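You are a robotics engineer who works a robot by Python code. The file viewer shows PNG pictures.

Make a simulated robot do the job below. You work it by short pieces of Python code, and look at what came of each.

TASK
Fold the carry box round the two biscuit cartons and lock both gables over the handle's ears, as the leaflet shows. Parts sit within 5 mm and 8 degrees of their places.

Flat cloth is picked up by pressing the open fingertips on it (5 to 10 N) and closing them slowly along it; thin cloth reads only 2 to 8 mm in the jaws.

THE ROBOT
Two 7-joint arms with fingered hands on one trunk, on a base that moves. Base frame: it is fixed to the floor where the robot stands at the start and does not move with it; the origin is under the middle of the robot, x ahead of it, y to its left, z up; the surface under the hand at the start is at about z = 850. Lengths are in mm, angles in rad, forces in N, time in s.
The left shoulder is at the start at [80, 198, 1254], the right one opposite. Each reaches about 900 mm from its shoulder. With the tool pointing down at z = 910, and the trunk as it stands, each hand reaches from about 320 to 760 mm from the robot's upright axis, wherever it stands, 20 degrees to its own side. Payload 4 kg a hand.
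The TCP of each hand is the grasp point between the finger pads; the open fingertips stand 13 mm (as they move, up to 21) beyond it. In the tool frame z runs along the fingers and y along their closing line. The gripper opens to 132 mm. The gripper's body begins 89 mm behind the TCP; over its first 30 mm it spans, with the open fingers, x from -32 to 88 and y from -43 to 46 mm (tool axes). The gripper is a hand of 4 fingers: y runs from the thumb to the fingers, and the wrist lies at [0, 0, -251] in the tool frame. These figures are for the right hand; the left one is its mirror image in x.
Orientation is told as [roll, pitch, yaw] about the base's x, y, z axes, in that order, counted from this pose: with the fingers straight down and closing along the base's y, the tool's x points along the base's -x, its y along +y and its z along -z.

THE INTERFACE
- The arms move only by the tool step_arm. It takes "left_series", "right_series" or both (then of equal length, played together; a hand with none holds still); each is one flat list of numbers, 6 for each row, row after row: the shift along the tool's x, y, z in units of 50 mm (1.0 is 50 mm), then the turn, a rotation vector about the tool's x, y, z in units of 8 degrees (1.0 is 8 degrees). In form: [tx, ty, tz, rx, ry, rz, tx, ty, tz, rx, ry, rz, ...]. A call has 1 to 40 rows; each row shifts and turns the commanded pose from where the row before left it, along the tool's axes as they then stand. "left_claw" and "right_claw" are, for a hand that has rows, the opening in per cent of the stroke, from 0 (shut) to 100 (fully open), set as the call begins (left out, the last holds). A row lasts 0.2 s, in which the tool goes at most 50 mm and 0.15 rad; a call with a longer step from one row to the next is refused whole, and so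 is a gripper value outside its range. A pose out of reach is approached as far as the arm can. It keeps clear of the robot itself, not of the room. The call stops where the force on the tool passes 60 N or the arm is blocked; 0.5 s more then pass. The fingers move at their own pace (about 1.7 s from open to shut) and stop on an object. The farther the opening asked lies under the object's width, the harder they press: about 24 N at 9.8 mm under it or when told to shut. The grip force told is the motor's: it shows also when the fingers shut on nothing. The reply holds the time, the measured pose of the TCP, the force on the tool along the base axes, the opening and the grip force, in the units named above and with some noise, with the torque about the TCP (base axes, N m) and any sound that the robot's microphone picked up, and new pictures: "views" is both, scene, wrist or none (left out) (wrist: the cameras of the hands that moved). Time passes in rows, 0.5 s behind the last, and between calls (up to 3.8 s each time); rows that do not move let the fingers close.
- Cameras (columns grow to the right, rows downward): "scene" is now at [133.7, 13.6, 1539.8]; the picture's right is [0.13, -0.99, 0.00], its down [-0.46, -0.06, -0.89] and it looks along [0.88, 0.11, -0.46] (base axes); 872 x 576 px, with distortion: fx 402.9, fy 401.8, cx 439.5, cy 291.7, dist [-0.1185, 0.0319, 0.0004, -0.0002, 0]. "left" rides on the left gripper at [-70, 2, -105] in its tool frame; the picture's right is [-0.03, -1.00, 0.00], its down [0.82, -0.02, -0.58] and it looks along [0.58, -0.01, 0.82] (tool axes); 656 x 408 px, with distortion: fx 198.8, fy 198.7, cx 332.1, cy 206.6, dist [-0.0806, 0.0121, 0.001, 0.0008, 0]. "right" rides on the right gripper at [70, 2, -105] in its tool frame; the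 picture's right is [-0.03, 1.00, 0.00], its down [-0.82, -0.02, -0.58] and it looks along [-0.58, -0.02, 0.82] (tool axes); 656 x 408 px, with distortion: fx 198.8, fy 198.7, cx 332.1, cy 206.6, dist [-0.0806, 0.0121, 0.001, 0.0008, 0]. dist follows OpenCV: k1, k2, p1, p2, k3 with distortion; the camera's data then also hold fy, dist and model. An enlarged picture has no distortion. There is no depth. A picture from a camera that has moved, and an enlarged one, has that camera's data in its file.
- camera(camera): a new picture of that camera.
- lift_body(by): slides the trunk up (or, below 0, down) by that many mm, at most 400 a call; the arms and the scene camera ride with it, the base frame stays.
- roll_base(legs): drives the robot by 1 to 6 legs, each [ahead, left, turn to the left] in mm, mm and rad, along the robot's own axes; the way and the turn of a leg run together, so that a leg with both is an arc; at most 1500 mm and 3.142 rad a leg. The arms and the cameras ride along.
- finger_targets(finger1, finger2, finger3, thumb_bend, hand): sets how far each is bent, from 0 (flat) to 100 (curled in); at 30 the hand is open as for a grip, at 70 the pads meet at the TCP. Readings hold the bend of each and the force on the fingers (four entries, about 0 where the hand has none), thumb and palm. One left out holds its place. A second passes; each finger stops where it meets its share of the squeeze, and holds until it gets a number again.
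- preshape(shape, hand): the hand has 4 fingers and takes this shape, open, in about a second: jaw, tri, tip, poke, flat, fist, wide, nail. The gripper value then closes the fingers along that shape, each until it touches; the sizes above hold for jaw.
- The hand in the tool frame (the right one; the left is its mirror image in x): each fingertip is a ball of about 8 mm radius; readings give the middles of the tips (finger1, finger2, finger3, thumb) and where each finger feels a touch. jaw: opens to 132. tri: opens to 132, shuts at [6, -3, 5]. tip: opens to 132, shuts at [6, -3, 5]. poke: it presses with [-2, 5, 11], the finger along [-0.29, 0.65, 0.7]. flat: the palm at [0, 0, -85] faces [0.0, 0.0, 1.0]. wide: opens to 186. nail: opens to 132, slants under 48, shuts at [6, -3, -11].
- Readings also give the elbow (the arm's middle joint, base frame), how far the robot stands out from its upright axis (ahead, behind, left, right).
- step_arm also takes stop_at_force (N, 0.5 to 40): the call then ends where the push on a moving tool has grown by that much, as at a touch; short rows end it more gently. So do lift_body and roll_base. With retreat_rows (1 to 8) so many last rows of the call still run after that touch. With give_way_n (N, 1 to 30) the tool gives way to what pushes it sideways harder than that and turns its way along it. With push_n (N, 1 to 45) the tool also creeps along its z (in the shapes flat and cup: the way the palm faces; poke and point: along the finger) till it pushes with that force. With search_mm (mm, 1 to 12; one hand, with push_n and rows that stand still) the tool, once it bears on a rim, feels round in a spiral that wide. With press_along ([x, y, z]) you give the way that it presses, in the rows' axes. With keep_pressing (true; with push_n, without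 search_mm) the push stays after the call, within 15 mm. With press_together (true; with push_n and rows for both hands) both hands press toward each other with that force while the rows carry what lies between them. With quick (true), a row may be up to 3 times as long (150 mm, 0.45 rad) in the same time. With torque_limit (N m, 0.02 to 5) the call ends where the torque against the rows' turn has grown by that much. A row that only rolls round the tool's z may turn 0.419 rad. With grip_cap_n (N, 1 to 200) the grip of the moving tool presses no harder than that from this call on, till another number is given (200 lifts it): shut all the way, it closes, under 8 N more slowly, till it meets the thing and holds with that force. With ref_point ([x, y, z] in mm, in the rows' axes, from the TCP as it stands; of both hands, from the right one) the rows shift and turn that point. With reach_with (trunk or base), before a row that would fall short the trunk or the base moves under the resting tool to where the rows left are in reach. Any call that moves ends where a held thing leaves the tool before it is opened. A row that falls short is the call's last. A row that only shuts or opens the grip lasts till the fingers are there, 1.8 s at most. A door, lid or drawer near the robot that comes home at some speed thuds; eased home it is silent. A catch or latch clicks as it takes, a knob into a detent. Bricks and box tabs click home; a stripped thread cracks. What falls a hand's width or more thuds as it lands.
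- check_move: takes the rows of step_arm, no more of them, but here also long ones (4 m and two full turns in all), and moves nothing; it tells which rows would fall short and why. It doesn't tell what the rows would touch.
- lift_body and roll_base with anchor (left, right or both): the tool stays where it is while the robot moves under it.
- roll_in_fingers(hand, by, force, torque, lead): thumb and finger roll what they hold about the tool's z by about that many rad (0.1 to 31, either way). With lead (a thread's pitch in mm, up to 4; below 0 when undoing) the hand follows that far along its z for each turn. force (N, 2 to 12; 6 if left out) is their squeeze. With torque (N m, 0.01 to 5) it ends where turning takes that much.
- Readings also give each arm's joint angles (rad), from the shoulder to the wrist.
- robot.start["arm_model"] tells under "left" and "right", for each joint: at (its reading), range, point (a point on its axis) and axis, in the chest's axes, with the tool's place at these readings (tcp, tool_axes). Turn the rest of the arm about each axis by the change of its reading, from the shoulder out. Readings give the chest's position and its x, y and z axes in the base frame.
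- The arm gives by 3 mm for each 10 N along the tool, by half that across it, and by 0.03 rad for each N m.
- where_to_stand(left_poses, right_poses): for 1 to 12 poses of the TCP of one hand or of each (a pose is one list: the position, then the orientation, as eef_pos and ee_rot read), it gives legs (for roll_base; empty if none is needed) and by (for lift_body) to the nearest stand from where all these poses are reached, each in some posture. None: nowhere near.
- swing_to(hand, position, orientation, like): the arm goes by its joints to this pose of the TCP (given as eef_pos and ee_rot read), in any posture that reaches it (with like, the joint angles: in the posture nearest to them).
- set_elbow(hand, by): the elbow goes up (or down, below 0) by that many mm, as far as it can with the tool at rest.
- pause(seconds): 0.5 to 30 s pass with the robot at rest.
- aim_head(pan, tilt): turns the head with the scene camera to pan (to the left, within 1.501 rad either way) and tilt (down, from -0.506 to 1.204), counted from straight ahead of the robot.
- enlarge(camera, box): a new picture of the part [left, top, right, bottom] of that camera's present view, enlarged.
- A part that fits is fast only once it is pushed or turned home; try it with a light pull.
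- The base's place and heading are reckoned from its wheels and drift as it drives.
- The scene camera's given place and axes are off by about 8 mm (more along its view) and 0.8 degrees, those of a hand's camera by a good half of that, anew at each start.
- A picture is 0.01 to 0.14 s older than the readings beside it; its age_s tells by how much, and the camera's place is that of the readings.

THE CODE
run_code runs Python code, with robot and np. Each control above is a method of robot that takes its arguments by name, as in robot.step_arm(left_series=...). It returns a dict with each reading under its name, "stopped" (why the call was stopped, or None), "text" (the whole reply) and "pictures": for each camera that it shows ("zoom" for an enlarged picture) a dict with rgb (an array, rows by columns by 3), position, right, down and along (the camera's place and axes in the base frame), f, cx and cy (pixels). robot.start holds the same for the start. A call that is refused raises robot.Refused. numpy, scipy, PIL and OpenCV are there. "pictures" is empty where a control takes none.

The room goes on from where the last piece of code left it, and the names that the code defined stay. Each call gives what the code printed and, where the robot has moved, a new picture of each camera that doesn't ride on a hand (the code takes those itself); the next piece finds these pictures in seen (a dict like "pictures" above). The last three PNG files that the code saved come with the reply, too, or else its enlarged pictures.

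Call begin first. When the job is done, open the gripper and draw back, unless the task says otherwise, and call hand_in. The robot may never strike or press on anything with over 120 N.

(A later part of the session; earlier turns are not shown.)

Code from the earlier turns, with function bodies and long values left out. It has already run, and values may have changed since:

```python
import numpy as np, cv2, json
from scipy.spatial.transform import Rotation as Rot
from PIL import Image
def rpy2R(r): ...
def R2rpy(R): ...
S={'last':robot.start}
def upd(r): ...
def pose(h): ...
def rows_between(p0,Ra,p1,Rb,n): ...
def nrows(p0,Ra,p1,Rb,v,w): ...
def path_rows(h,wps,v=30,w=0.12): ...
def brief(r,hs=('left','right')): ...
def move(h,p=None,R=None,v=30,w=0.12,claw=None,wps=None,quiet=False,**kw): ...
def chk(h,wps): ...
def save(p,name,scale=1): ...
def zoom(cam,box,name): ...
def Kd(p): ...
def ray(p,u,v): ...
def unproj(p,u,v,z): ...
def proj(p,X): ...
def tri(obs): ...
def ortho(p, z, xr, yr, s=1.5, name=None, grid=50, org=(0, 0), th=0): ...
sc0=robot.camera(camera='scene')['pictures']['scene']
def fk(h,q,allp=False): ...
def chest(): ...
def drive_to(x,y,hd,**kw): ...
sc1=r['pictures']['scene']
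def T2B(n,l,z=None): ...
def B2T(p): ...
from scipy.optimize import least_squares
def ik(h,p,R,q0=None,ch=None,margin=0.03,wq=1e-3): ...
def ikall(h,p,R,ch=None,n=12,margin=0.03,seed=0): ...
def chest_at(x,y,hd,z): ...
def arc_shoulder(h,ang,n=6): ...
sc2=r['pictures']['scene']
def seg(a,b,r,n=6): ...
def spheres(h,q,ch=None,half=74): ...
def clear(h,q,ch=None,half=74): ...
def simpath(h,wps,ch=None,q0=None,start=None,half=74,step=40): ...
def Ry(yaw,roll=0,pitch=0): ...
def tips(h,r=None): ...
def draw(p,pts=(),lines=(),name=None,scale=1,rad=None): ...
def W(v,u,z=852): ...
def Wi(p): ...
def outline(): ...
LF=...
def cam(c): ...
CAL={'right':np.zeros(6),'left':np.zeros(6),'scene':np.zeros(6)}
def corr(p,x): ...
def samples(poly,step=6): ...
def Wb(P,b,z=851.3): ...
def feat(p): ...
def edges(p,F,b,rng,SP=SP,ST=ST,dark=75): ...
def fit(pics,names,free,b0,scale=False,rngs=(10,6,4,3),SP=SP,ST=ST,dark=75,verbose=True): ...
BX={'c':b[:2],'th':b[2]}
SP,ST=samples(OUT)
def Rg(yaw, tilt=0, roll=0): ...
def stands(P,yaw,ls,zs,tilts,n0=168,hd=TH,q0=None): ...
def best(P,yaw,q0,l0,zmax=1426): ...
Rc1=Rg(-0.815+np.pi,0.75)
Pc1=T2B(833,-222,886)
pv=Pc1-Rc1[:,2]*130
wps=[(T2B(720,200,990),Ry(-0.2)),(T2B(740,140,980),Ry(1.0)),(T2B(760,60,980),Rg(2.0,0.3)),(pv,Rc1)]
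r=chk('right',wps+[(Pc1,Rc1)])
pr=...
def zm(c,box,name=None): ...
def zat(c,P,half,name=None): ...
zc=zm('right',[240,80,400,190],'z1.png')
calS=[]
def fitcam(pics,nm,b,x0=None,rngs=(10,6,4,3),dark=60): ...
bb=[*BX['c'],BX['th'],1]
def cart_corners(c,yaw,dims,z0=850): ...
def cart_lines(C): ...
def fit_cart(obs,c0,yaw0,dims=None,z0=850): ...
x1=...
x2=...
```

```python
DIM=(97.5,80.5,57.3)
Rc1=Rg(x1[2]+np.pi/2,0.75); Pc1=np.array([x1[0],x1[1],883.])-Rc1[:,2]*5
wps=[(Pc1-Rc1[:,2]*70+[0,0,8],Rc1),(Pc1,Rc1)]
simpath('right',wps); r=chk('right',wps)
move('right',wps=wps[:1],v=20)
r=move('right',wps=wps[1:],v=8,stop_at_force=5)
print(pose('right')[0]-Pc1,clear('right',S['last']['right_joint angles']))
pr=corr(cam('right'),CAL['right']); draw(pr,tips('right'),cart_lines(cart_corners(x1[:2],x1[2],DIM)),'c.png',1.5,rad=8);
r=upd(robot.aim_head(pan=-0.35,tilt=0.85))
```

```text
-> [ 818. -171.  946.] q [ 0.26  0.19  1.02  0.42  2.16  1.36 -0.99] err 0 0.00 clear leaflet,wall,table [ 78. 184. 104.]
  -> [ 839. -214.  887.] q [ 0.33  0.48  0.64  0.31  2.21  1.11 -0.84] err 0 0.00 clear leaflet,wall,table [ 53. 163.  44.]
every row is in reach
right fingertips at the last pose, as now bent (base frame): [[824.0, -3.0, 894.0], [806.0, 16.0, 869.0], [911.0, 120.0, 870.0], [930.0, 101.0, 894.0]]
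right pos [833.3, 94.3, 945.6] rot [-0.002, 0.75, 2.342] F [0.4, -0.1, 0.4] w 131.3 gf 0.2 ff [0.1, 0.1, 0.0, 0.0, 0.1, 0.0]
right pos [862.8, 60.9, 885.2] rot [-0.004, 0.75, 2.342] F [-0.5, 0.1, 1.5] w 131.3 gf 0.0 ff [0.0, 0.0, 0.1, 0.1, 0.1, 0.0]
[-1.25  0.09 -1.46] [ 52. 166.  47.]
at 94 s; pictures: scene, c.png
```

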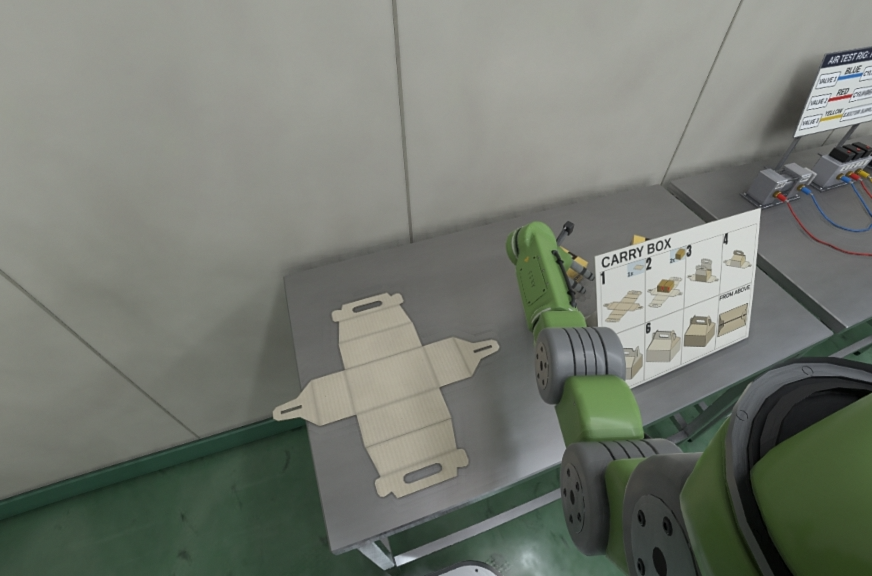

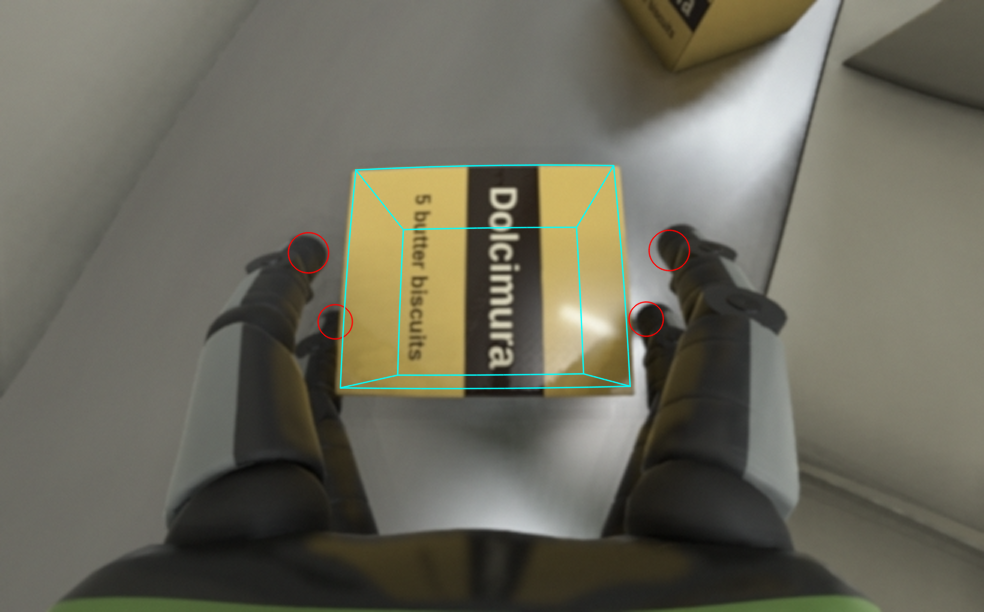

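```python
r=upd(robot.step_arm(right_series=[0]*6*6,right_claw=55,grip_cap_n=10)); brief(r,('right',)); print(r['right_fingertips'],r.get('right_touch'))
G1=pose('right')
pg=corr(cam('right'),CAL['right'])
r=move('right',G1[0]+[0,0,30],G1[1],v=8)
r=upd(robot.pause(seconds=1)); brief(r,('right',)); print(r['right_torque'])
pr=corr(cam('right'),CAL['right']); Image.fromarray(np.hstack([pg['rgb'],pr['rgb']])).save('c.png')
```

```text
right pos [861.8, 62.0, 885.6] rot [-0.005, 0.749, 2.34] F [0.4, -0.8, 0.7] w 91.1 gf 10.4 ff [7.7, 7.4, 9.1, 0.0, 6.1, 0.0]
[[18.2, 50.7, 5.8], [-17.7, 51.5, 6.4], [-17.8, -56.2, 4.8], [17.6, -56.2, 6.1]] [[18.0, 45.9, 5.7], [-17.9, 45.1, 6.0], [-17.9, -49.7, 4.6], [17.2, -50.9, 3.7]]
right pos [862.2, 61.8, 915.3] rot [-0.005, 0.749, 2.342] F [-0.4, -0.1, -0.6] w 91.5 gf 10.2 ff [7.8, 7.4, 9.0, 0.1, 6.1, 0.1]
right pos [862.2, 61.7, 915.1] rot [-0.004, 0.749, 2.342] F [-0.4, -0.2, -0.2] w 91.5 gf 10.4 ff [7.8, 7.4, 9.2, 0.0, 6.0, 0.1]
[0.0, -0.01, -0.01]
at 99 s; pictures: scene, c.png
```

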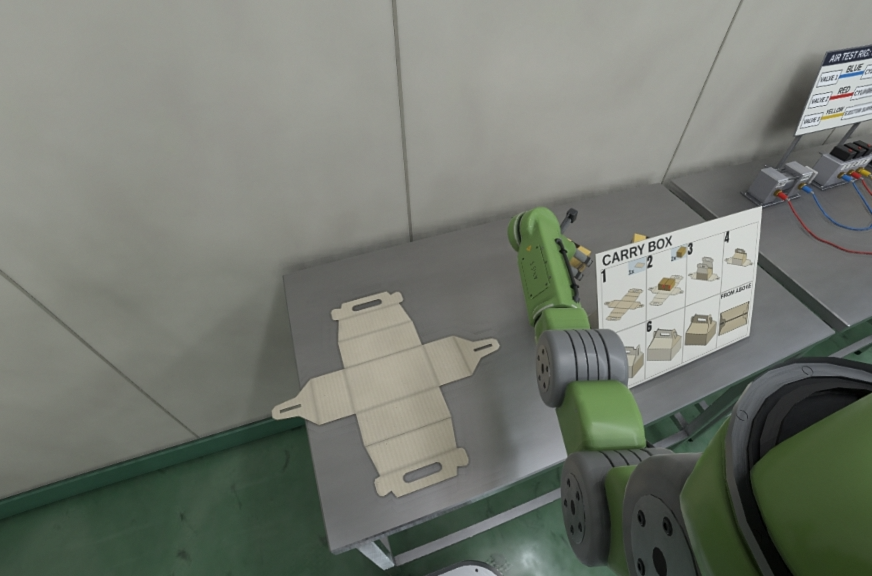

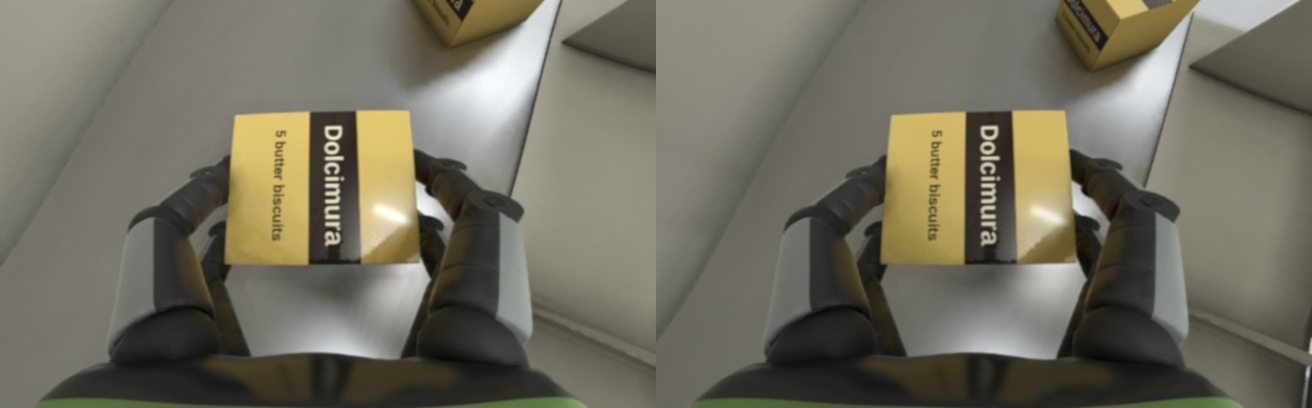

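```python
zh=zm('right',[170,80,480,290],'z1.png'); H1=pose('right')
def top_quad(p,thr=45):
    im=p['rgb'].astype(int); m=((im[...,0]-im[...,2])>thr).astype('uint8')
    m=cv2.morphologyEx(m,cv2.MORPH_OPEN,np.ones((3,3),'uint8')); return m
Image.fromarray(top_quad(zh)*255).save('z2.png')
```

```text
at 99 s; pictures: z1.png, z2.png
```

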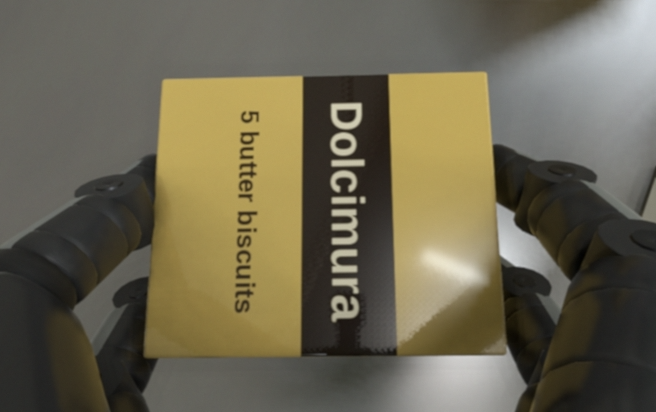

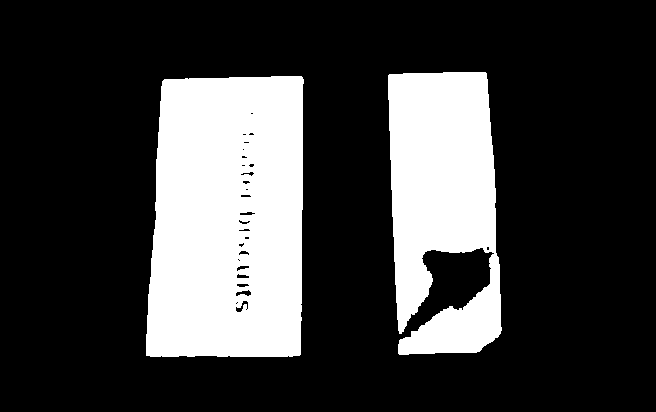

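```python
dz=H1[0][2]-G1[0][2]; print(dz)
cor=[(162.5,79),(486.5,71.5),(505,354),(143.5,356.5)]
corc=[(167,80),(486.5,70.5),(497.5,325),(163,333.5)]
for Hh in (57,59,61,63):
    t=[unproj(zh,*uv,850+Hh+dz) for uv in cor]; t0=[unproj(zc,*uv,850+Hh) for uv in corc]
    print(Hh,[round(float(np.linalg.norm(t[i]-t[(i+1)%4])),1) for i in range(4)],[round(float(np.linalg.norm(t0[i]-t0[(i+1)%4])),1) for i in range(4)],np.mean(t,0),np.mean(t0,0))
```

```text
29.5
57 [97.7, 82.4, 97.7, 81.3] [98.0, 81.0, 97.4, 80.6] [866.59  61.39 936.5 ] [866.67  58.46 907.  ]
59 [95.7, 80.8, 95.7, 79.7] [97.0, 80.2, 96.5, 79.8] [866.13  61.68 938.5 ] [865.82  59.17 909.  ]
61 [93.8, 79.1, 93.8, 78.1] [96.0, 79.4, 95.5, 78.9] [865.67  61.96 940.5 ] [864.96  59.88 911.  ]
63 [91.8, 77.5, 91.8, 76.4] [95.0, 78.6, 94.5, 78.1] [865.21  62.25 942.5 ] [864.1   60.58 913.  ]
at 99 s; pictures: none, as the robot has not moved
```

```python
DIM=(96,80,58.5)
def Rz(a): return Rot.from_euler('z',a).as_matrix()
def inhand(zp,cor,ztop,Hp):
    t=np.array([unproj(zp,*uv,ztop) for uv in cor]); c=t.mean(0); d=(t[0]-t[1])+(t[3]-t[2]); yaw=np.arctan2(d[1],d[0])
    print('centre',c,'yaw',np.degrees(yaw),[round(float(np.linalg.norm(t[i]-t[(i+1)%4])),1) for i in range(4)])
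    return c,yaw
cc,cyaw=inhand(zh,cor,850+58.5+dz,H1)
def place_pose(cc,cyaw,Hp,tgt,tyaw):
    Q=Rz(tyaw-cyaw); return np.array(tgt)+Q@(Hp[0]-cc),Q@Hp[1]
Pp,Rp=place_pose(cc,cyaw,H1,W(0,41.3,852+58.5),BX['th'])
wps=[(T2B(810,-130,950),H1[1]),(Pp+[0,0,50],Rp),(Pp+[0,0,12],Rp)]
simpath('right',wps); r=chk('right',wps)
if 'every row' in r['text']:
    move('right',wps=wps,v=25); upd(robot.pause(seconds=0.5)); print(pose('right')[0]-Pp)
    pr=corr(cam('right'),CAL['right']); draw(pr,[],outline(),'c.png',1.5)
```

```text
centre [866.25  61.6  938.  ] yaw 44.728942966896604 [96.2, 81.2, 96.2, 80.1]
  -> [ 810. -130.  950.] q [ 0.19  0.08  1.09  0.53  2.1   1.49 -1.01] err 0 0.00 clear leaflet,wall,table [ 69. 174.  85.]
  -> [700. 294. 938.] q [-0.67  0.57  0.75  0.17  1.54  2.5  -0.43] err 0 0.00 clear leaflet,wall,table [109. 202.  96.]
  -> [700. 294. 900.] q [-0.67  0.62  0.56  0.25  1.63  2.4  -0.31] err 0 0.00 clear leaflet,wall,table [375. 299.  58.]
every row is in reach
right fingertips at the last pose, as now bent (base frame): [[529.0, 464.0, 907.0], [520.0, 489.0, 882.0], [619.0, 526.0, 883.0], [629.0, 501.0, 907.0]]
right pos [785.2, 169.2, 949.0] rot [-0.004, 0.752, 2.305] F [-0.8, -1.0, -0.1] w 71.8 gf 0.1 ff [0.0, 0.1, 0.0, 0.0, 0.0, 0.0]
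STOPPED stopped in row 8 (right hand): the held thing left the tool; the commanded pose is now the measured one
[ 213.64 -330.28   60.7 ]
at 101 s; pictures: scene, c.png
```

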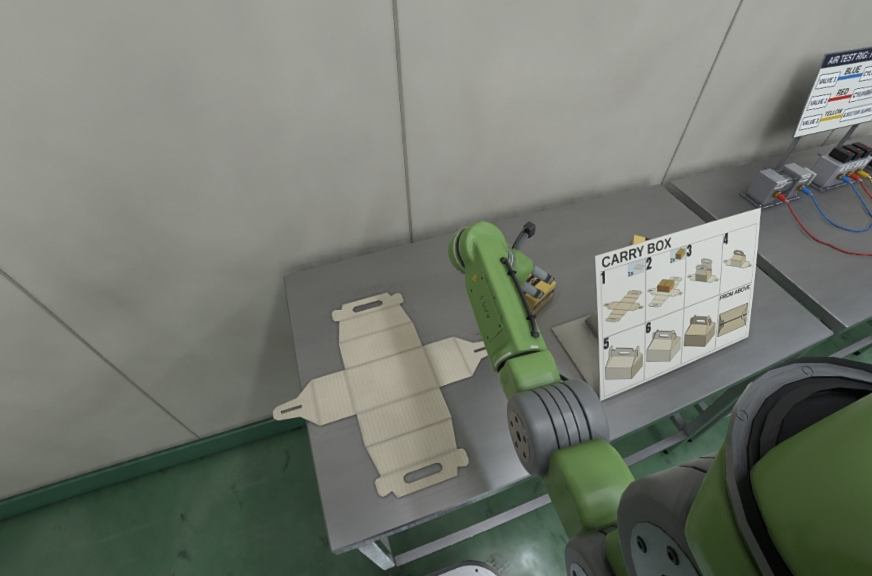

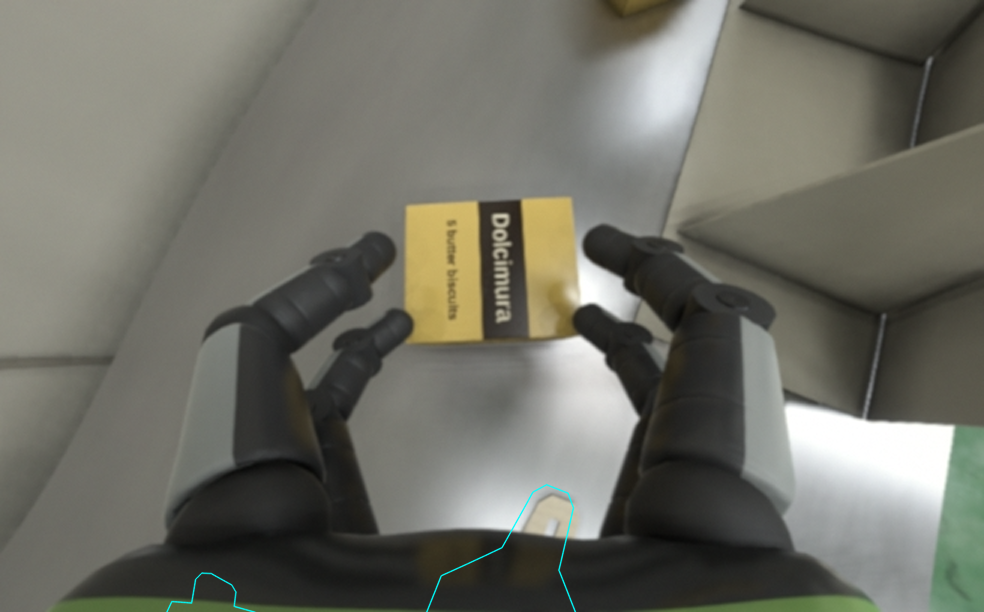

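```python
print(S['last']['text'])
r=upd(robot.step_arm(right_series=[0]*6*3,right_claw=100))
zc=zm('right',[230,100,430,250],'z1.png')
```

```text
time_s: 101.4
left_eef_pos: [240.2, 1040.1, 1050.9]
left_ee_rot: [0.0, 0.0, 0.821]
left_wrist_force: [0.5, 0.5, 0.6]
left_mean force: [-0.24, -0.06, 0.2]
left_torque: [-0.07, 0.0, 0.01]
left_gripper_width: 132.1
left_grasp_force: 0.1
left_shape: jaw
left_bend: [30.0, 30.0, 30.0, 30.0]
left_finger forces: [0.0, 0.0, 0.0, 0.0, 0.0, 0.2]
left_fingertips: [[-17.8, 73.7, 5.3], [18.4, 73.4, 4.9], [17.9, -74.0, 4.4], [-18.7, -74.0, 4.9]]
left_joint angles: [0.934, 0.239, 1.415, 0.309, 1.042, -2.571, 2.18]
left_elbow: [141.0, 757.7, 1221.2]
right_eef_pos: [786.0, 168.7, 948.3]
right_ee_rot: [-0.004, 0.752, 2.305]
right_wrist_force: [-0.3, 0.7, -0.4]
right_mean force: [-0.37, -0.34, 0.07]
right_torque: [0.0, 0.04, -0.01]
right_gripper_width: 72.5
right_grasp_force: 0.0
right_shape: jaw
right_bend: [48.0, 48.0, 48.0, 48.0]
right_finger forces: [0.0, 0.0, 0.0, 0.1, 0.0, 0.0]
right_fingertips: [[17.8, 43.5, 5.2], [-17.8, 43.6, 5.3], [-18.0, -44.0, 4.8], [17.2, -43.2, 5.1]]
right_joint angles: [0.096, -0.002, 1.143, 0.562, 2.012, 1.587, -0.941]
right_elbow: [367.9, 225.6, 1128.0]
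trunk travel left (down, up): [-743.0, 97.0]
robot x, y, heading: [65.7, 350.8, 0.318]
stands out: [687.0, 275.0, 686.0, 445.0]
chest position: [68.8, 353.0, 1333.7]
chest axes: [[0.9493, 0.3143, -0.0023], [-0.3143, 0.9493, -0.0011], [0.0019, 0.0018, 1.0]]
head pan, tilt: [-0.353, 0.85]
stops so far: 1
at 103 s; pictures: scene, z1.png
```

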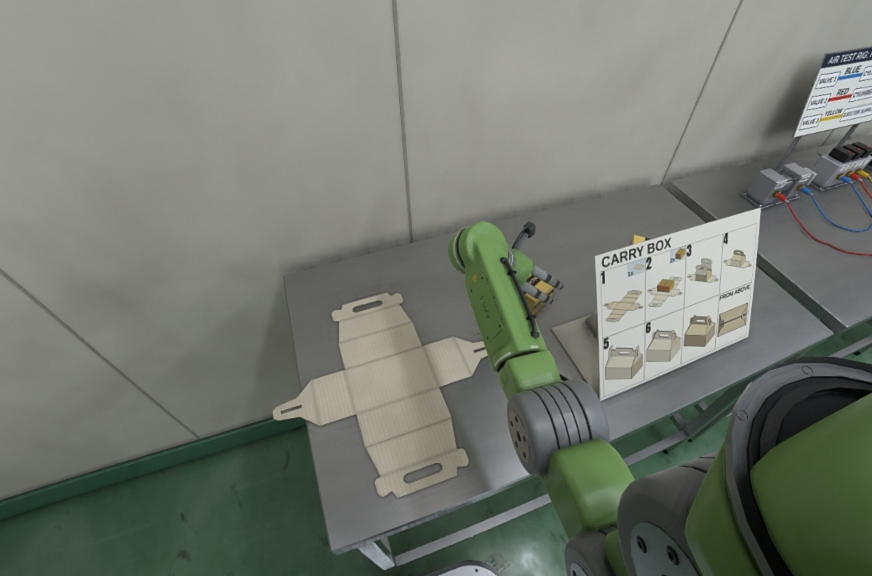

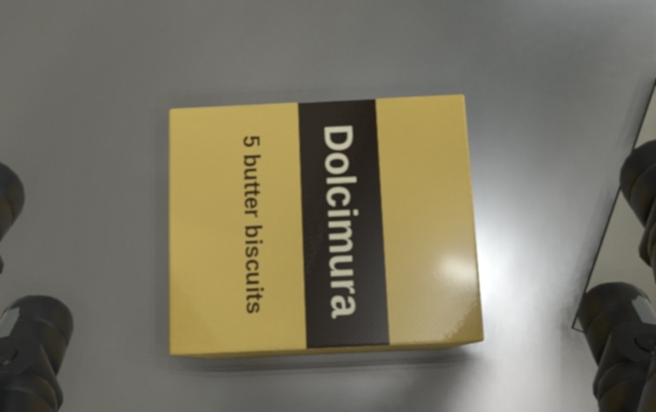

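```python
x1=fit_cart([(zc,uv,'t') for uv in [(169,109),(464.5,94.5),(483.5,341),(169.5,354.5)]],T2B(815,-140),0.77,dims=DIM)
Rc1=Rg(x1[2]+np.pi/2,0.35); Pc1=np.array([x1[0],x1[1],877.])-Rc1[:,2]*5
wps=[(Pc1+[0,0,75]-Rc1[:,2]*10,Rc1),(Pc1,Rc1)]
simpath('right',wps); r=chk('right',wps)
```

```text
carton [801.17 153.79   0.77] deg 44.3 [ 808.94 -105.55] res 1.4 [1, 2, 3, 0]
  -> [ 807. -101.  966.] q [ 0.26  0.34  1.08  0.33  2.31  1.83 -1.31] err 0 0.00 clear leaflet,wall,table [ 96. 195. 117.]
  -> [ 808. -104.  882.] q [ 0.27  0.37  0.85  0.34  2.4   1.6  -1.16] err 0 0.00 clear leaflet,wall,table [ 77. 193.  55.]
every row is in reach
right fingertips at the last pose, as now bent (base frame): [[760.0, 90.0, 883.0], [736.0, 114.0, 871.0], [842.0, 217.0, 871.0], [866.0, 193.0, 883.0]]
at 103 s; pictures: scene
```

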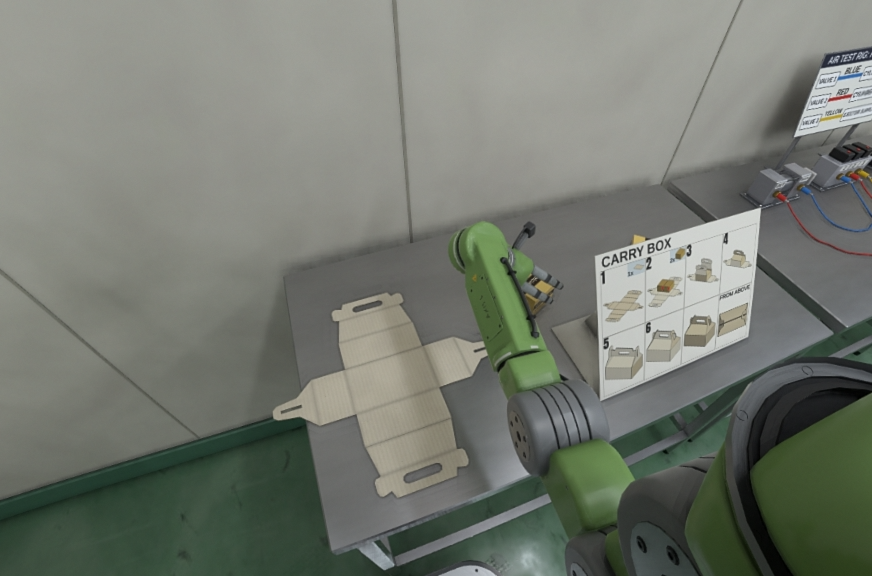

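```python
move('right',wps=wps[:1],v=20)
r=move('right',wps=wps[1:],v=10,stop_at_force=6)
r=upd(robot.step_arm(right_series=[0]*6*8,right_claw=0,grip_cap_n=12)); brief(r,('right',)); print(r['right_fingertips'],r.get('right_touch'),r['right_bend'])
G1=pose('right'); ims=[cam('right')['rgb']]
def fl(r,h='right'): print('   tips',r[h+'_fingertips'],'bend',r[h+'_bend'])
r=move('right',G1[0]+[0,0,7],G1[1],v=4); fl(r); ims.append(cam('right')['rgb'])
r=upd(robot.pause(seconds=4)); brief(r,('right',)); fl(r); ims.append(cam('right')['rgb'])
r=move('right',G1[0]+[0,0,7]+T2B(0,40,0),G1[1],v=10); fl(r); ims.append(cam('right')['rgb'])
Image.fromarray(np.vstack([np.hstack(ims[:2]),np.hstack(ims[2:])])).save('c.png')
```

```text
right pos [797.2, 156.8, 966.6] rot [0.005, 0.348, 2.346] F [-0.1, 0.4, 1.0] w 131.7 gf 0.0 ff [0.0, 0.0, 0.0, 0.1, 0.0, 0.1]
right pos [799.8, 155.5, 880.4] rot [-0.009, 0.351, 2.339] F [-0.2, -0.7, -0.7] w 131.7 gf 0.0 ff [0.0, 0.1, 0.1, 0.0, 0.0, 0.0]
right pos [799.9, 155.4, 880.0] rot [-0.008, 0.349, 2.341] F [0.6, -0.8, 0.1] w 90.1 gf 12.0 ff [9.6, 9.9, 9.4, 0.0, 10.3, 0.0]
[[18.3, 52.3, 4.9], [-18.0, 51.2, 5.0], [-17.8, -54.0, 5.0], [17.0, -54.3, 4.8]] [[18.8, 47.3, 5.8], [-18.4, 45.3, 6.6], [-19.1, -48.8, 5.5], [17.6, -48.0, 5.0]] [43.0, 44.0, 42.0, 43.0]
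right pos [801.0, 156.8, 886.9] rot [-0.008, 0.349, 2.341] F [-0.7, -0.3, -0.8] w 90.1 gf 12.1 ff [9.7, 10.0, 9.4, 0.0, 10.2, 0.1]
   tips [[18.3, 52.3, 4.9], [-18.0, 51.2, 5.0], [-17.8, -54.0, 5.0], [17.0, -54.3, 4.8]] bend [43.0, 44.0, 42.0, 43.0]
right pos [801.3, 156.9, 887.0] rot [-0.008, 0.349, 2.341] F [-0.2, 0.7, -0.9] w 90.1 gf 11.8 ff [9.7, 9.9, 9.4, 0.1, 10.2, 0.0]
   tips [[18.3, 52.3, 4.9], [-18.0, 51.2, 5.0], [-17.8, -54.0, 5.0], [17.0, -54.3, 4.8]] bend [43.0, 44.0, 42.0, 43.0]
right pos [785.1, 193.9, 887.5] rot [-0.008, 0.35, 2.34] F [-0.3, 0.2, -1.3] w 90.1 gf 11.6 ff [9.7, 9.9, 9.4, 0.0, 10.1, 0.1]
   tips [[18.3, 52.3, 4.9], [-18.0, 51.2, 5.0], [-17.8, -54.0, 5.0], [17.0, -54.3, 4.8]] bend [43.0, 44.0, 42.0, 43.0]
at 118 s; pictures: scene, c.png
```

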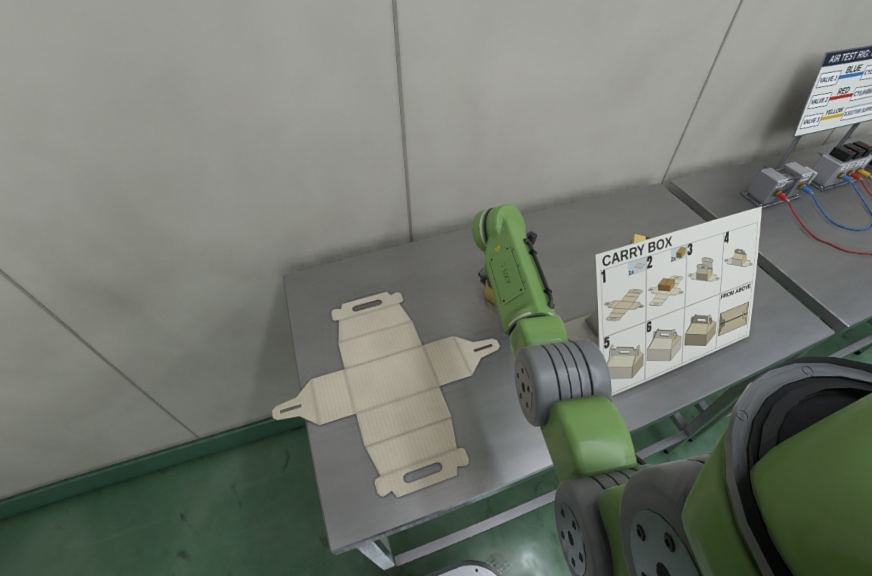

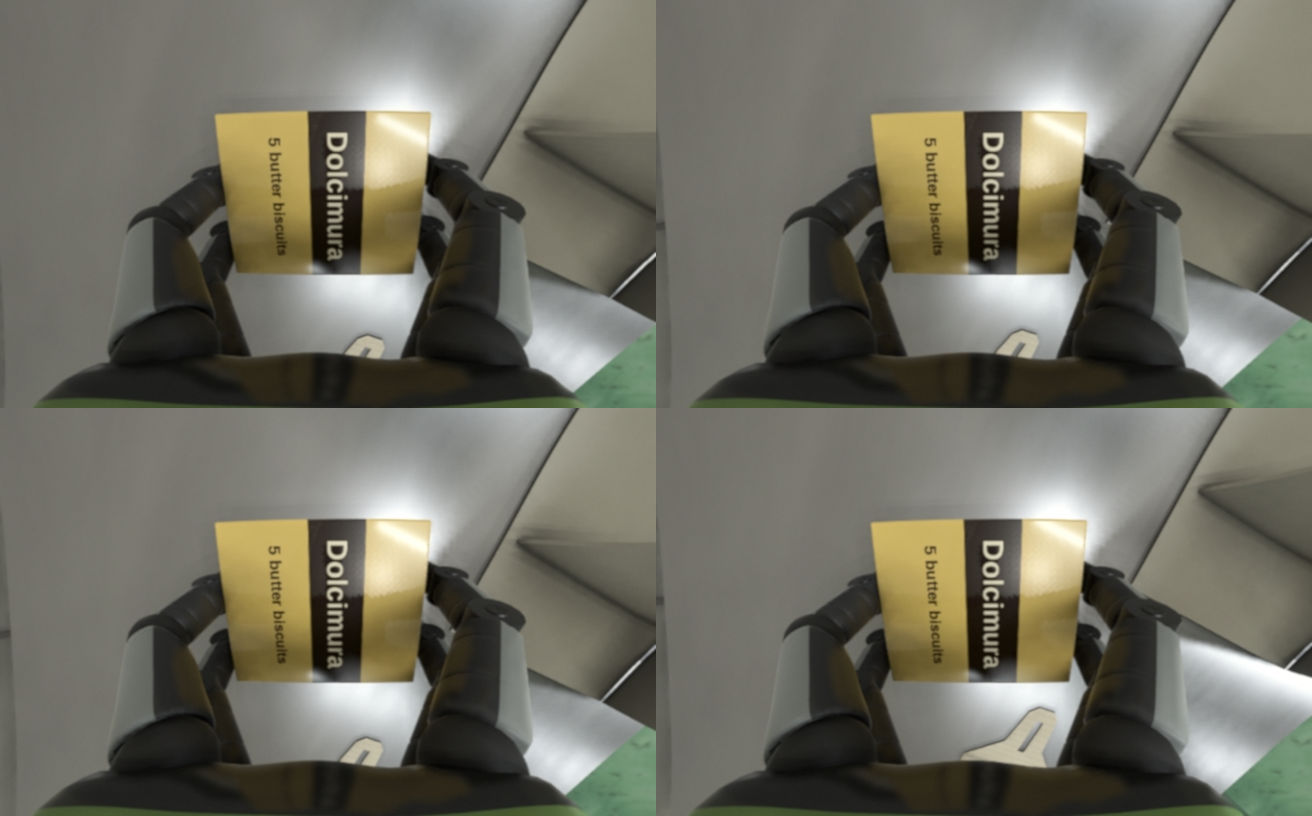

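```python
upd(robot.pause(seconds=0.5))
zh=zm('right',[170,80,480,290],'z1.png'); H1=pose('right'); dz=H1[0][2]-G1[0][2]; print(dz)
```

```text
7.2999999999999545
at 118 s; pictures: scene, z1.png
```

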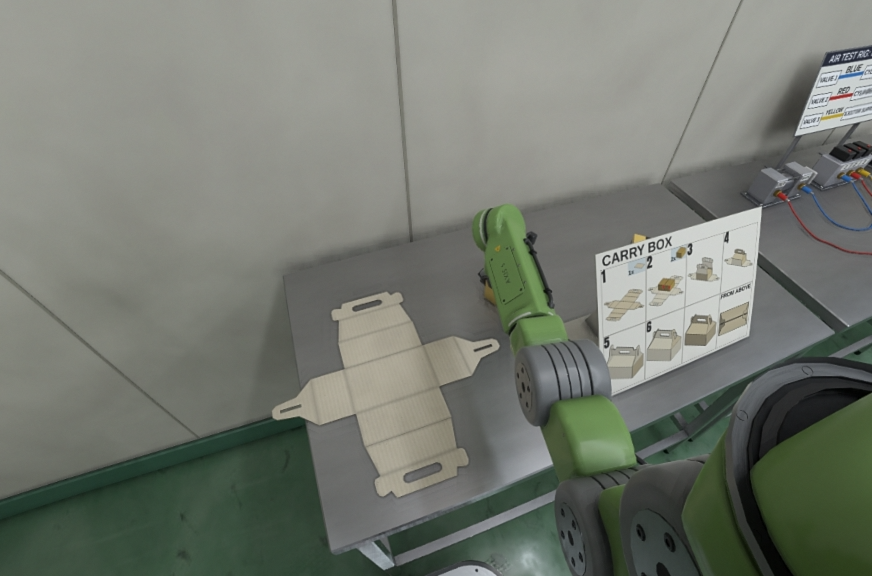

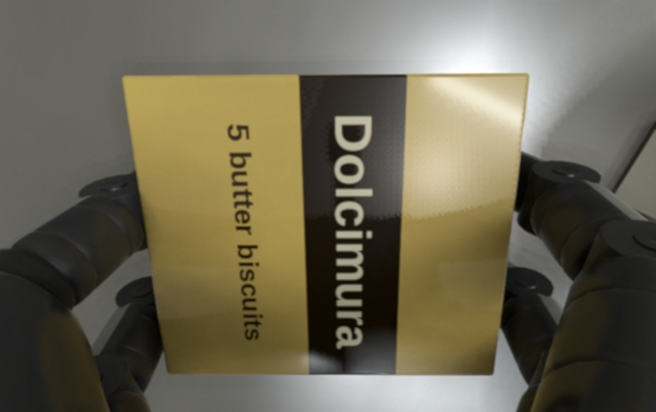

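```python
cc,cyaw=inhand(zh,[(122.5,75.5),(529,73.5),(492,374.5),(167,374)],850+58.5+dz,H1)
Pp,Rp=place_pose(cc,cyaw,H1,W(0,41.3,852+58.5),BX['th'])
wps=[(H1[0]+[0,0,10],H1[1]),(Pp+[0,0,14],Rp)]
simpath('right',wps); r=chk('right',wps)
if 'every row' in r['text']:
    r=move('right',wps=wps,v=12); fl(r)
    if not r['stopped']:
        r=move('right',Pp+[0,0,6],Rp,v=4); upd(robot.pause(seconds=0.5)); print(pose('right')[0]-Pp)
    pr=corr(cam('right'),CAL['right']); draw(pr,[],outline(),'c.png',1.5)
```

```text
centre [788.21 191.27 915.8 ] yaw 43.940998514251085 [96.5, 81.0, 96.2, 81.3]
  -> [806. -63. 897.] q [ 0.19  0.27  0.95  0.42  2.34  1.72 -1.16] err 0 0.00 clear leaflet,wall,table [110. 195.  71.]
  -> [702. 295. 896.] q [-0.54  0.24  0.99  0.42  2.01  2.26 -0.36] err 0 0.00 clear leaflet,wall,table [140. 205.  70.]
every row is in reach
right fingertips at the last pose, as now bent (base frame): [[532.0, 463.0, 897.0], [521.0, 495.0, 885.0], [620.0, 532.0, 886.0], [632.0, 500.0, 898.0]]
right pos [575.4, 499.3, 897.5] rot [-0.011, 0.351, 1.927] F [-1.0, -0.3, -1.8] w 90.1 gf 12.0 ff [10.0, 10.3, 9.8, 0.1, 10.5, 0.0]
   tips [[18.3, 52.3, 4.9], [-17.0, 52.3, 5.1], [-17.8, -54.0, 5.0], [17.9, -52.7, 5.7]] bend [43.0, 44.0, 42.0, 43.0]
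right pos [573.1, 499.0, 884.6] rot [-0.011, 0.351, 1.927] F [0.5, 0.9, -0.4] w 90.1 gf 12.2 ff [10.0, 10.3, 9.7, 0.1, 10.3, 0.0]
[-1.09 -1.56  2.6 ]
at 127 s; pictures: scene, c.png
```

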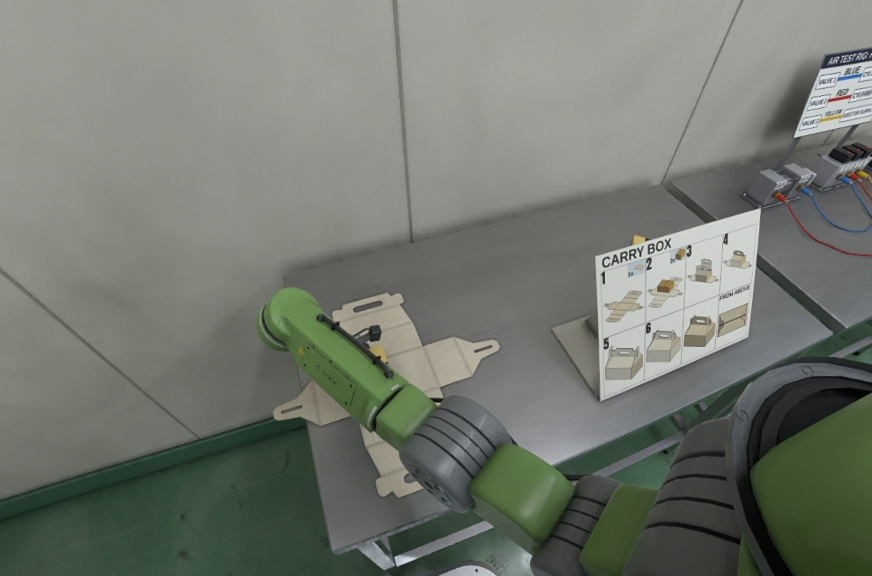

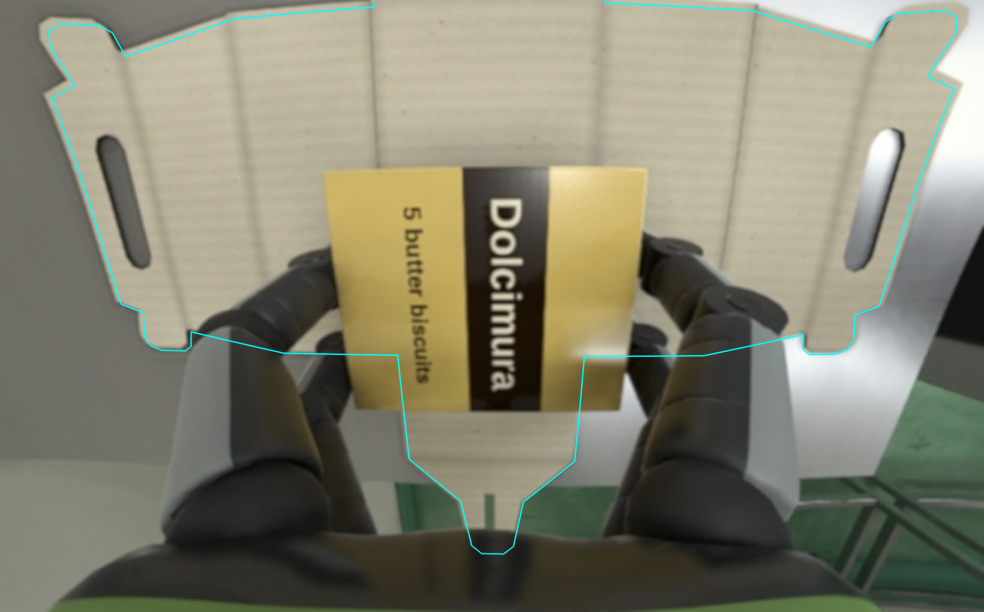

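```python
p,R=pose('right')
r=move('right',Pp+[0,0,3],Rp,v=2); print(pose('right')[0]-Pp)
p,R=pose('right')
r=move('right',p+[0,0,-6],R,v=1,stop_at_force=2); print(pose('right')[0]-Pp)
r=upd(robot.step_arm(right_series=[0]*6*6,right_claw=100)); brief(r,('right',))
p,R=pose('right')
r=move('right',p+[0,0,90],R,v=15)
upd(robot.pause(seconds=0.5))
zc=zm('right',[130,60,530,320],'z1.png'); draw(zc,[],outline()+cart_lines(cart_corners(W(0,41.3),BX['th'],DIM,852)),'z1.png',1.4);
```

```text
right pos [575.1, 499.7, 886.3] rot [-0.003, 0.35, 1.924] F [-0.4, 0.5, -1.1] w 90.1 gf 11.4 ff [9.9, 10.3, 9.8, 0.0, 10.4, 0.1]
[ 0.91 -0.86  4.3 ]
right pos [574.0, 501.4, 882.8] rot [-0.005, 0.35, 1.924] F [0.8, -0.7, 0.0] w 90.1 gf 12.1 ff [9.8, 10.2, 9.7, 0.0, 10.5, 0.0]
STOPPED stopped in row 6 (right hand): the force on the tool changed by as much as was asked; the commanded pose now lies on the row's line, as far along as the tool got
[-0.19  0.84  0.8 ]
right pos [574.0, 501.6, 882.8] rot [-0.005, 0.35, 1.924] F [0.3, -0.3, -0.3] w 131.3 gf 0.1 ff [0.1, 0.1, 0.0, 0.0, 0.0, 0.1]
right pos [575.7, 502.2, 972.2] rot [-0.005, 0.35, 1.924] F [-0.5, 0.4, -0.1] w 131.3 gf 0.2 ff [0.0, 0.0, 0.1, 0.0, 0.0, 0.0]
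at 135 s; pictures: scene, z1.png
```

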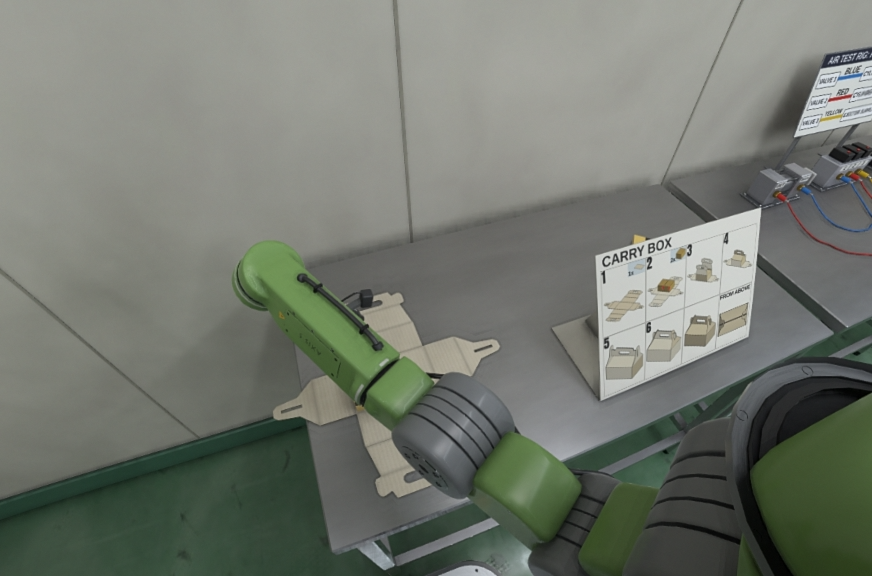

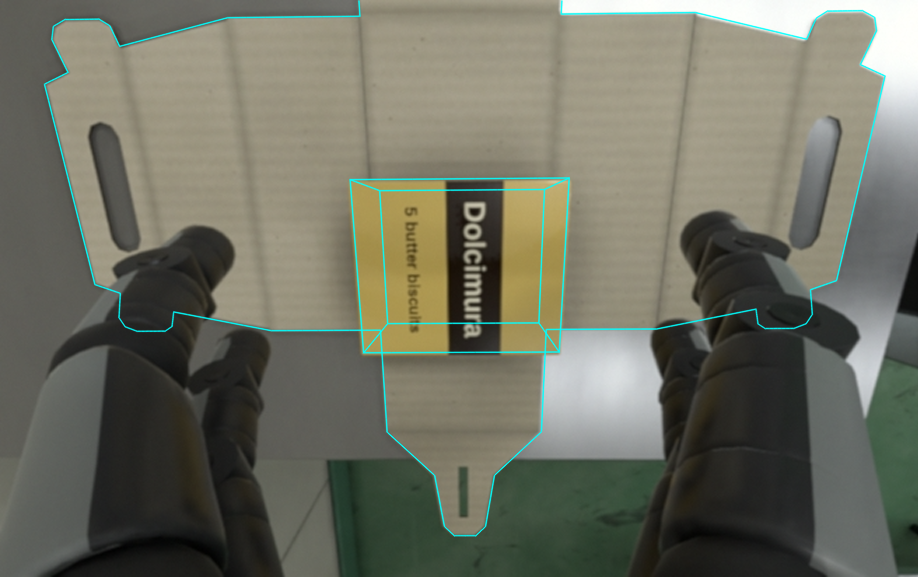

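```python
r=upd(robot.lift_body(by=85)); print(r['chest position'],r['trunk travel left (down, up)'])
Rc2=Rg(x2[2]+np.pi/2,0.0)
wps=[(T2B(780,120,1040),Rg(2.4,0.1)),(T2B(815,40,1040),Rc2)]
simpath('right',wps); r=chk('right',wps)
move('right',wps=wps,v=30); upd(robot.pause(seconds=0.5))
print(S['last']['right_joint angles'],S['last']['chest position'])
prl=corr(cam('right'),CAL['right']); save(prl,'c.png',1.5)
upd(robot.aim_head(pan=-0.6,tilt=0.75)); upd(robot.pause(seconds=0.5))
scl=corr(cam('scene'),CAL['scene']); draw(scl,LF[-30:],[],'s.png',1.5);
```

```text
[68.3, 353.7, 1415.3] [-827.0, 13.0]
  -> [ 780.  120. 1040.] q [-0.05  0.23  1.17  0.38  2.3   2.17 -1.23] err 0 0.00 clear leaflet,wall,table [194. 221. 220.]
  -> [ 815.   40. 1040.] q [ 0.13  0.56  0.92  0.2   2.44  2.07 -1.73] err 0 0.00 clear leaflet,wall,table [142. 187. 220.]
every row is in reach
right fingertips at the last pose, as now bent (base frame): [[751.0, 218.0, 1036.0], [717.0, 230.0, 1037.0], [769.0, 369.0, 1037.0], [803.0, 357.0, 1037.0]]
right pos [760.7, 293.5, 1041.0] rot [0.001, 0.004, 2.789] F [-0.1, 0.0, 0.0] w 131.3 gf 0.1 ff [0.1, 0.1, 0.0, 0.0, 0.1, 0.0]
[0.134, 0.525, 0.96, 0.239, 2.405, 2.129, -1.766] [69.8, 353.0, 1406.8]
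at 141 s; pictures: scene, c.png, s.png
```

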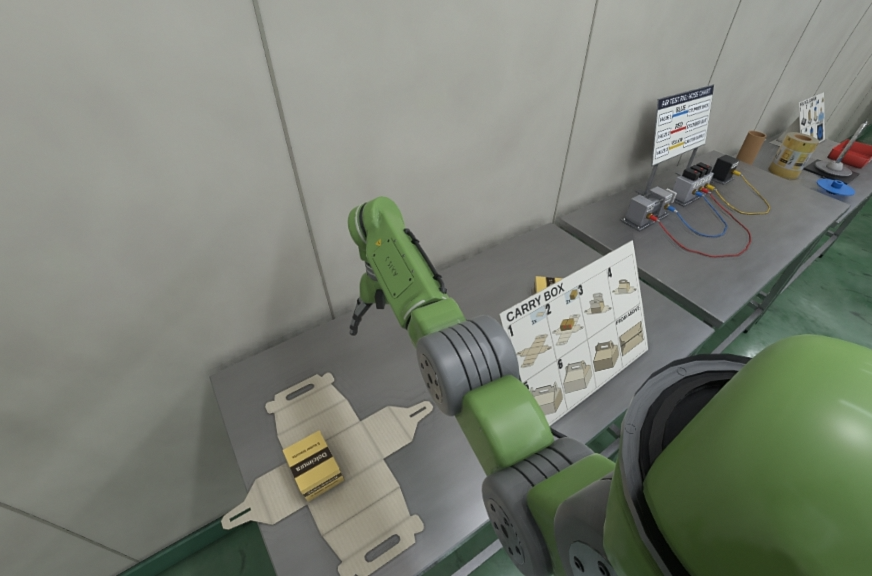

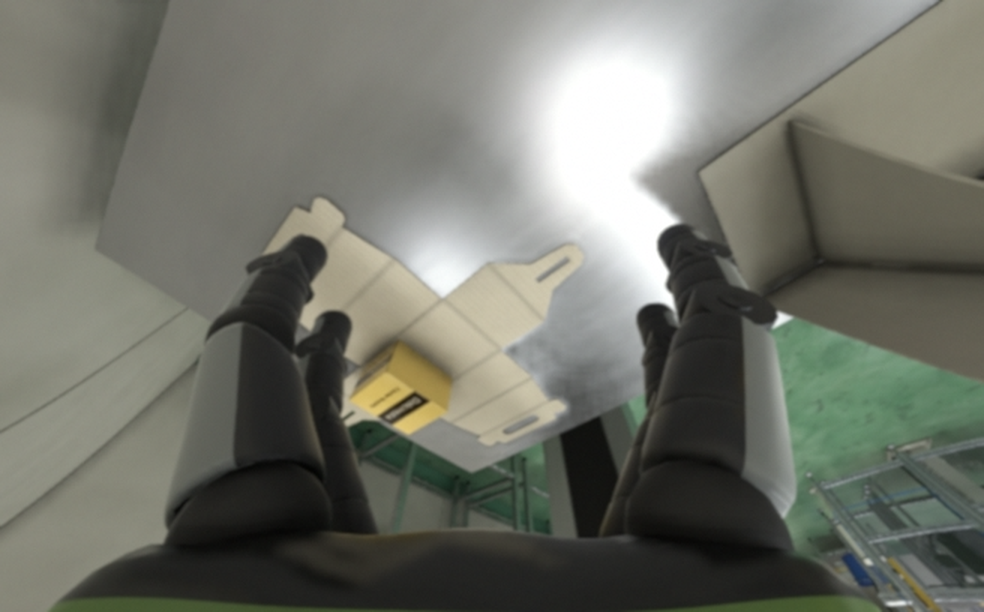

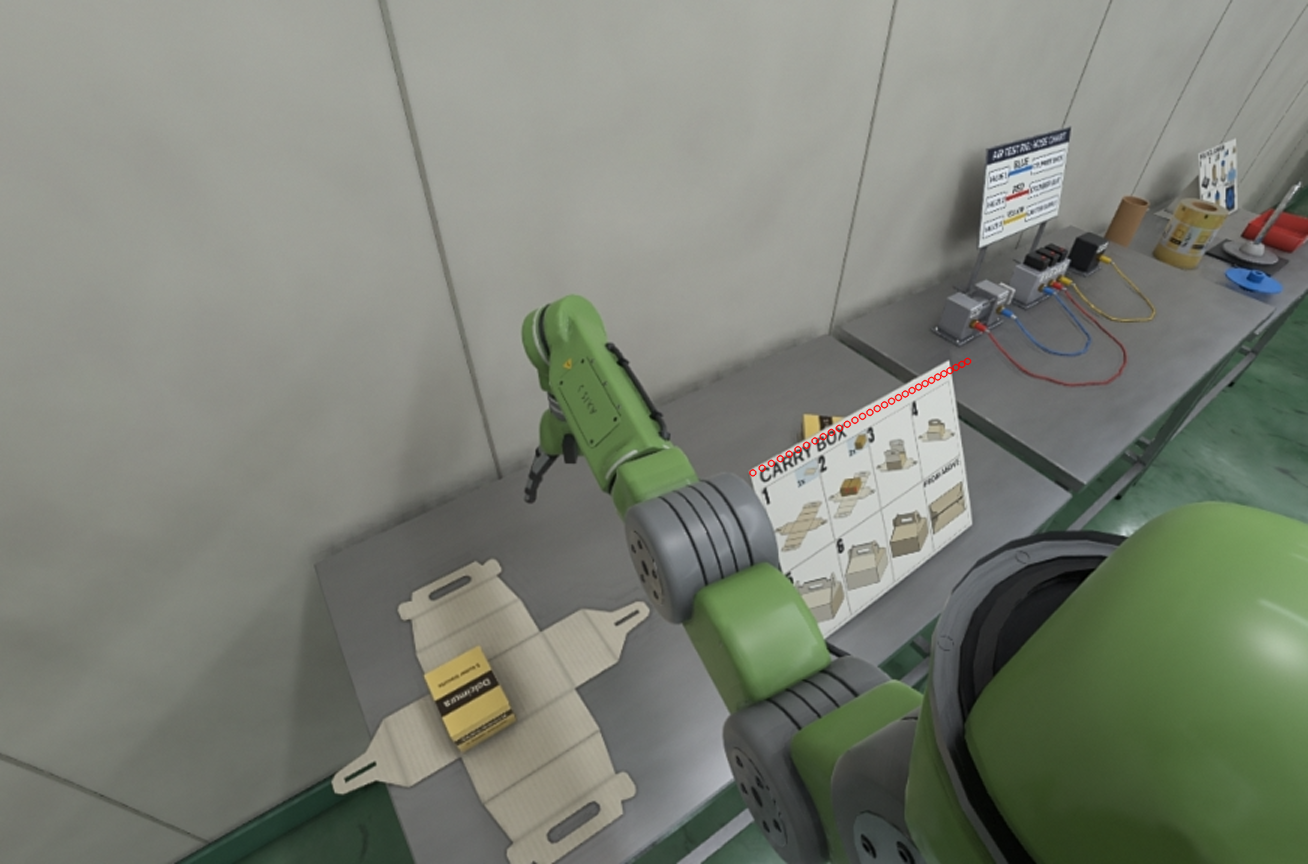

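```python
for uv in [(96,246),(473,472),(698,172),(935,2),(168,2)]: print('wrist',B2T(unproj(prl,uv[0]/1.5,uv[1]/1.5,850)))
for uv in [(315,564),(831,335),(1071,492),(973,524),(690,808)]: print('scene',B2T(unproj(scl,uv[0]/1.5,uv[1]/1.5,850)))
for uv in [(748,473),(949,361)]: print('top',B2T(unproj(scl,uv[0]/1.5,uv[1]/1.5,1118)))
c0=corr(sc0,CAL['scene']);c1=corr(sc1,CAL['scene']);c2=corr(sc2,CAL['scene'])
X,e=tri([(c0,401,258.5),(c1,561.5,274),(c2,529,277.5),(scl,748/1.5,473/1.5)]); print(B2T(X),e)
X,e=tri([(c0,592,215),(c2,673,214),(scl,949/1.5,361/1.5)]); print(B2T(X),e)
```

```text
wrist [1075.7   435.82  850.  ]
wrist [425.04 416.28 850.  ]
wrist [ 706.08 -124.79  850.  ]
wrist [ 714.58 -313.8   850.  ]
wrist [1086.15  139.76  850.  ]
scene [1074.87  442.92  850.  ]
scene [1096.68 -760.47  850.  ]
scene [ 466.32 -774.97  850.  ]
scene [ 527.73 -550.16  850.  ]
scene [436.42 116.97 850.  ]
top [ 658.71 -116.76 1118.  ]
top [ 672.25 -535.97 1118.  ]
[ 668.23 -127.   1109.55] [0.8, 3.3, 1.3, 4.2]
[ 683.95 -558.72 1102.15] [0.2, 0.2, 0.3]
at 141 s; pictures: none, as the robot has not moved
```

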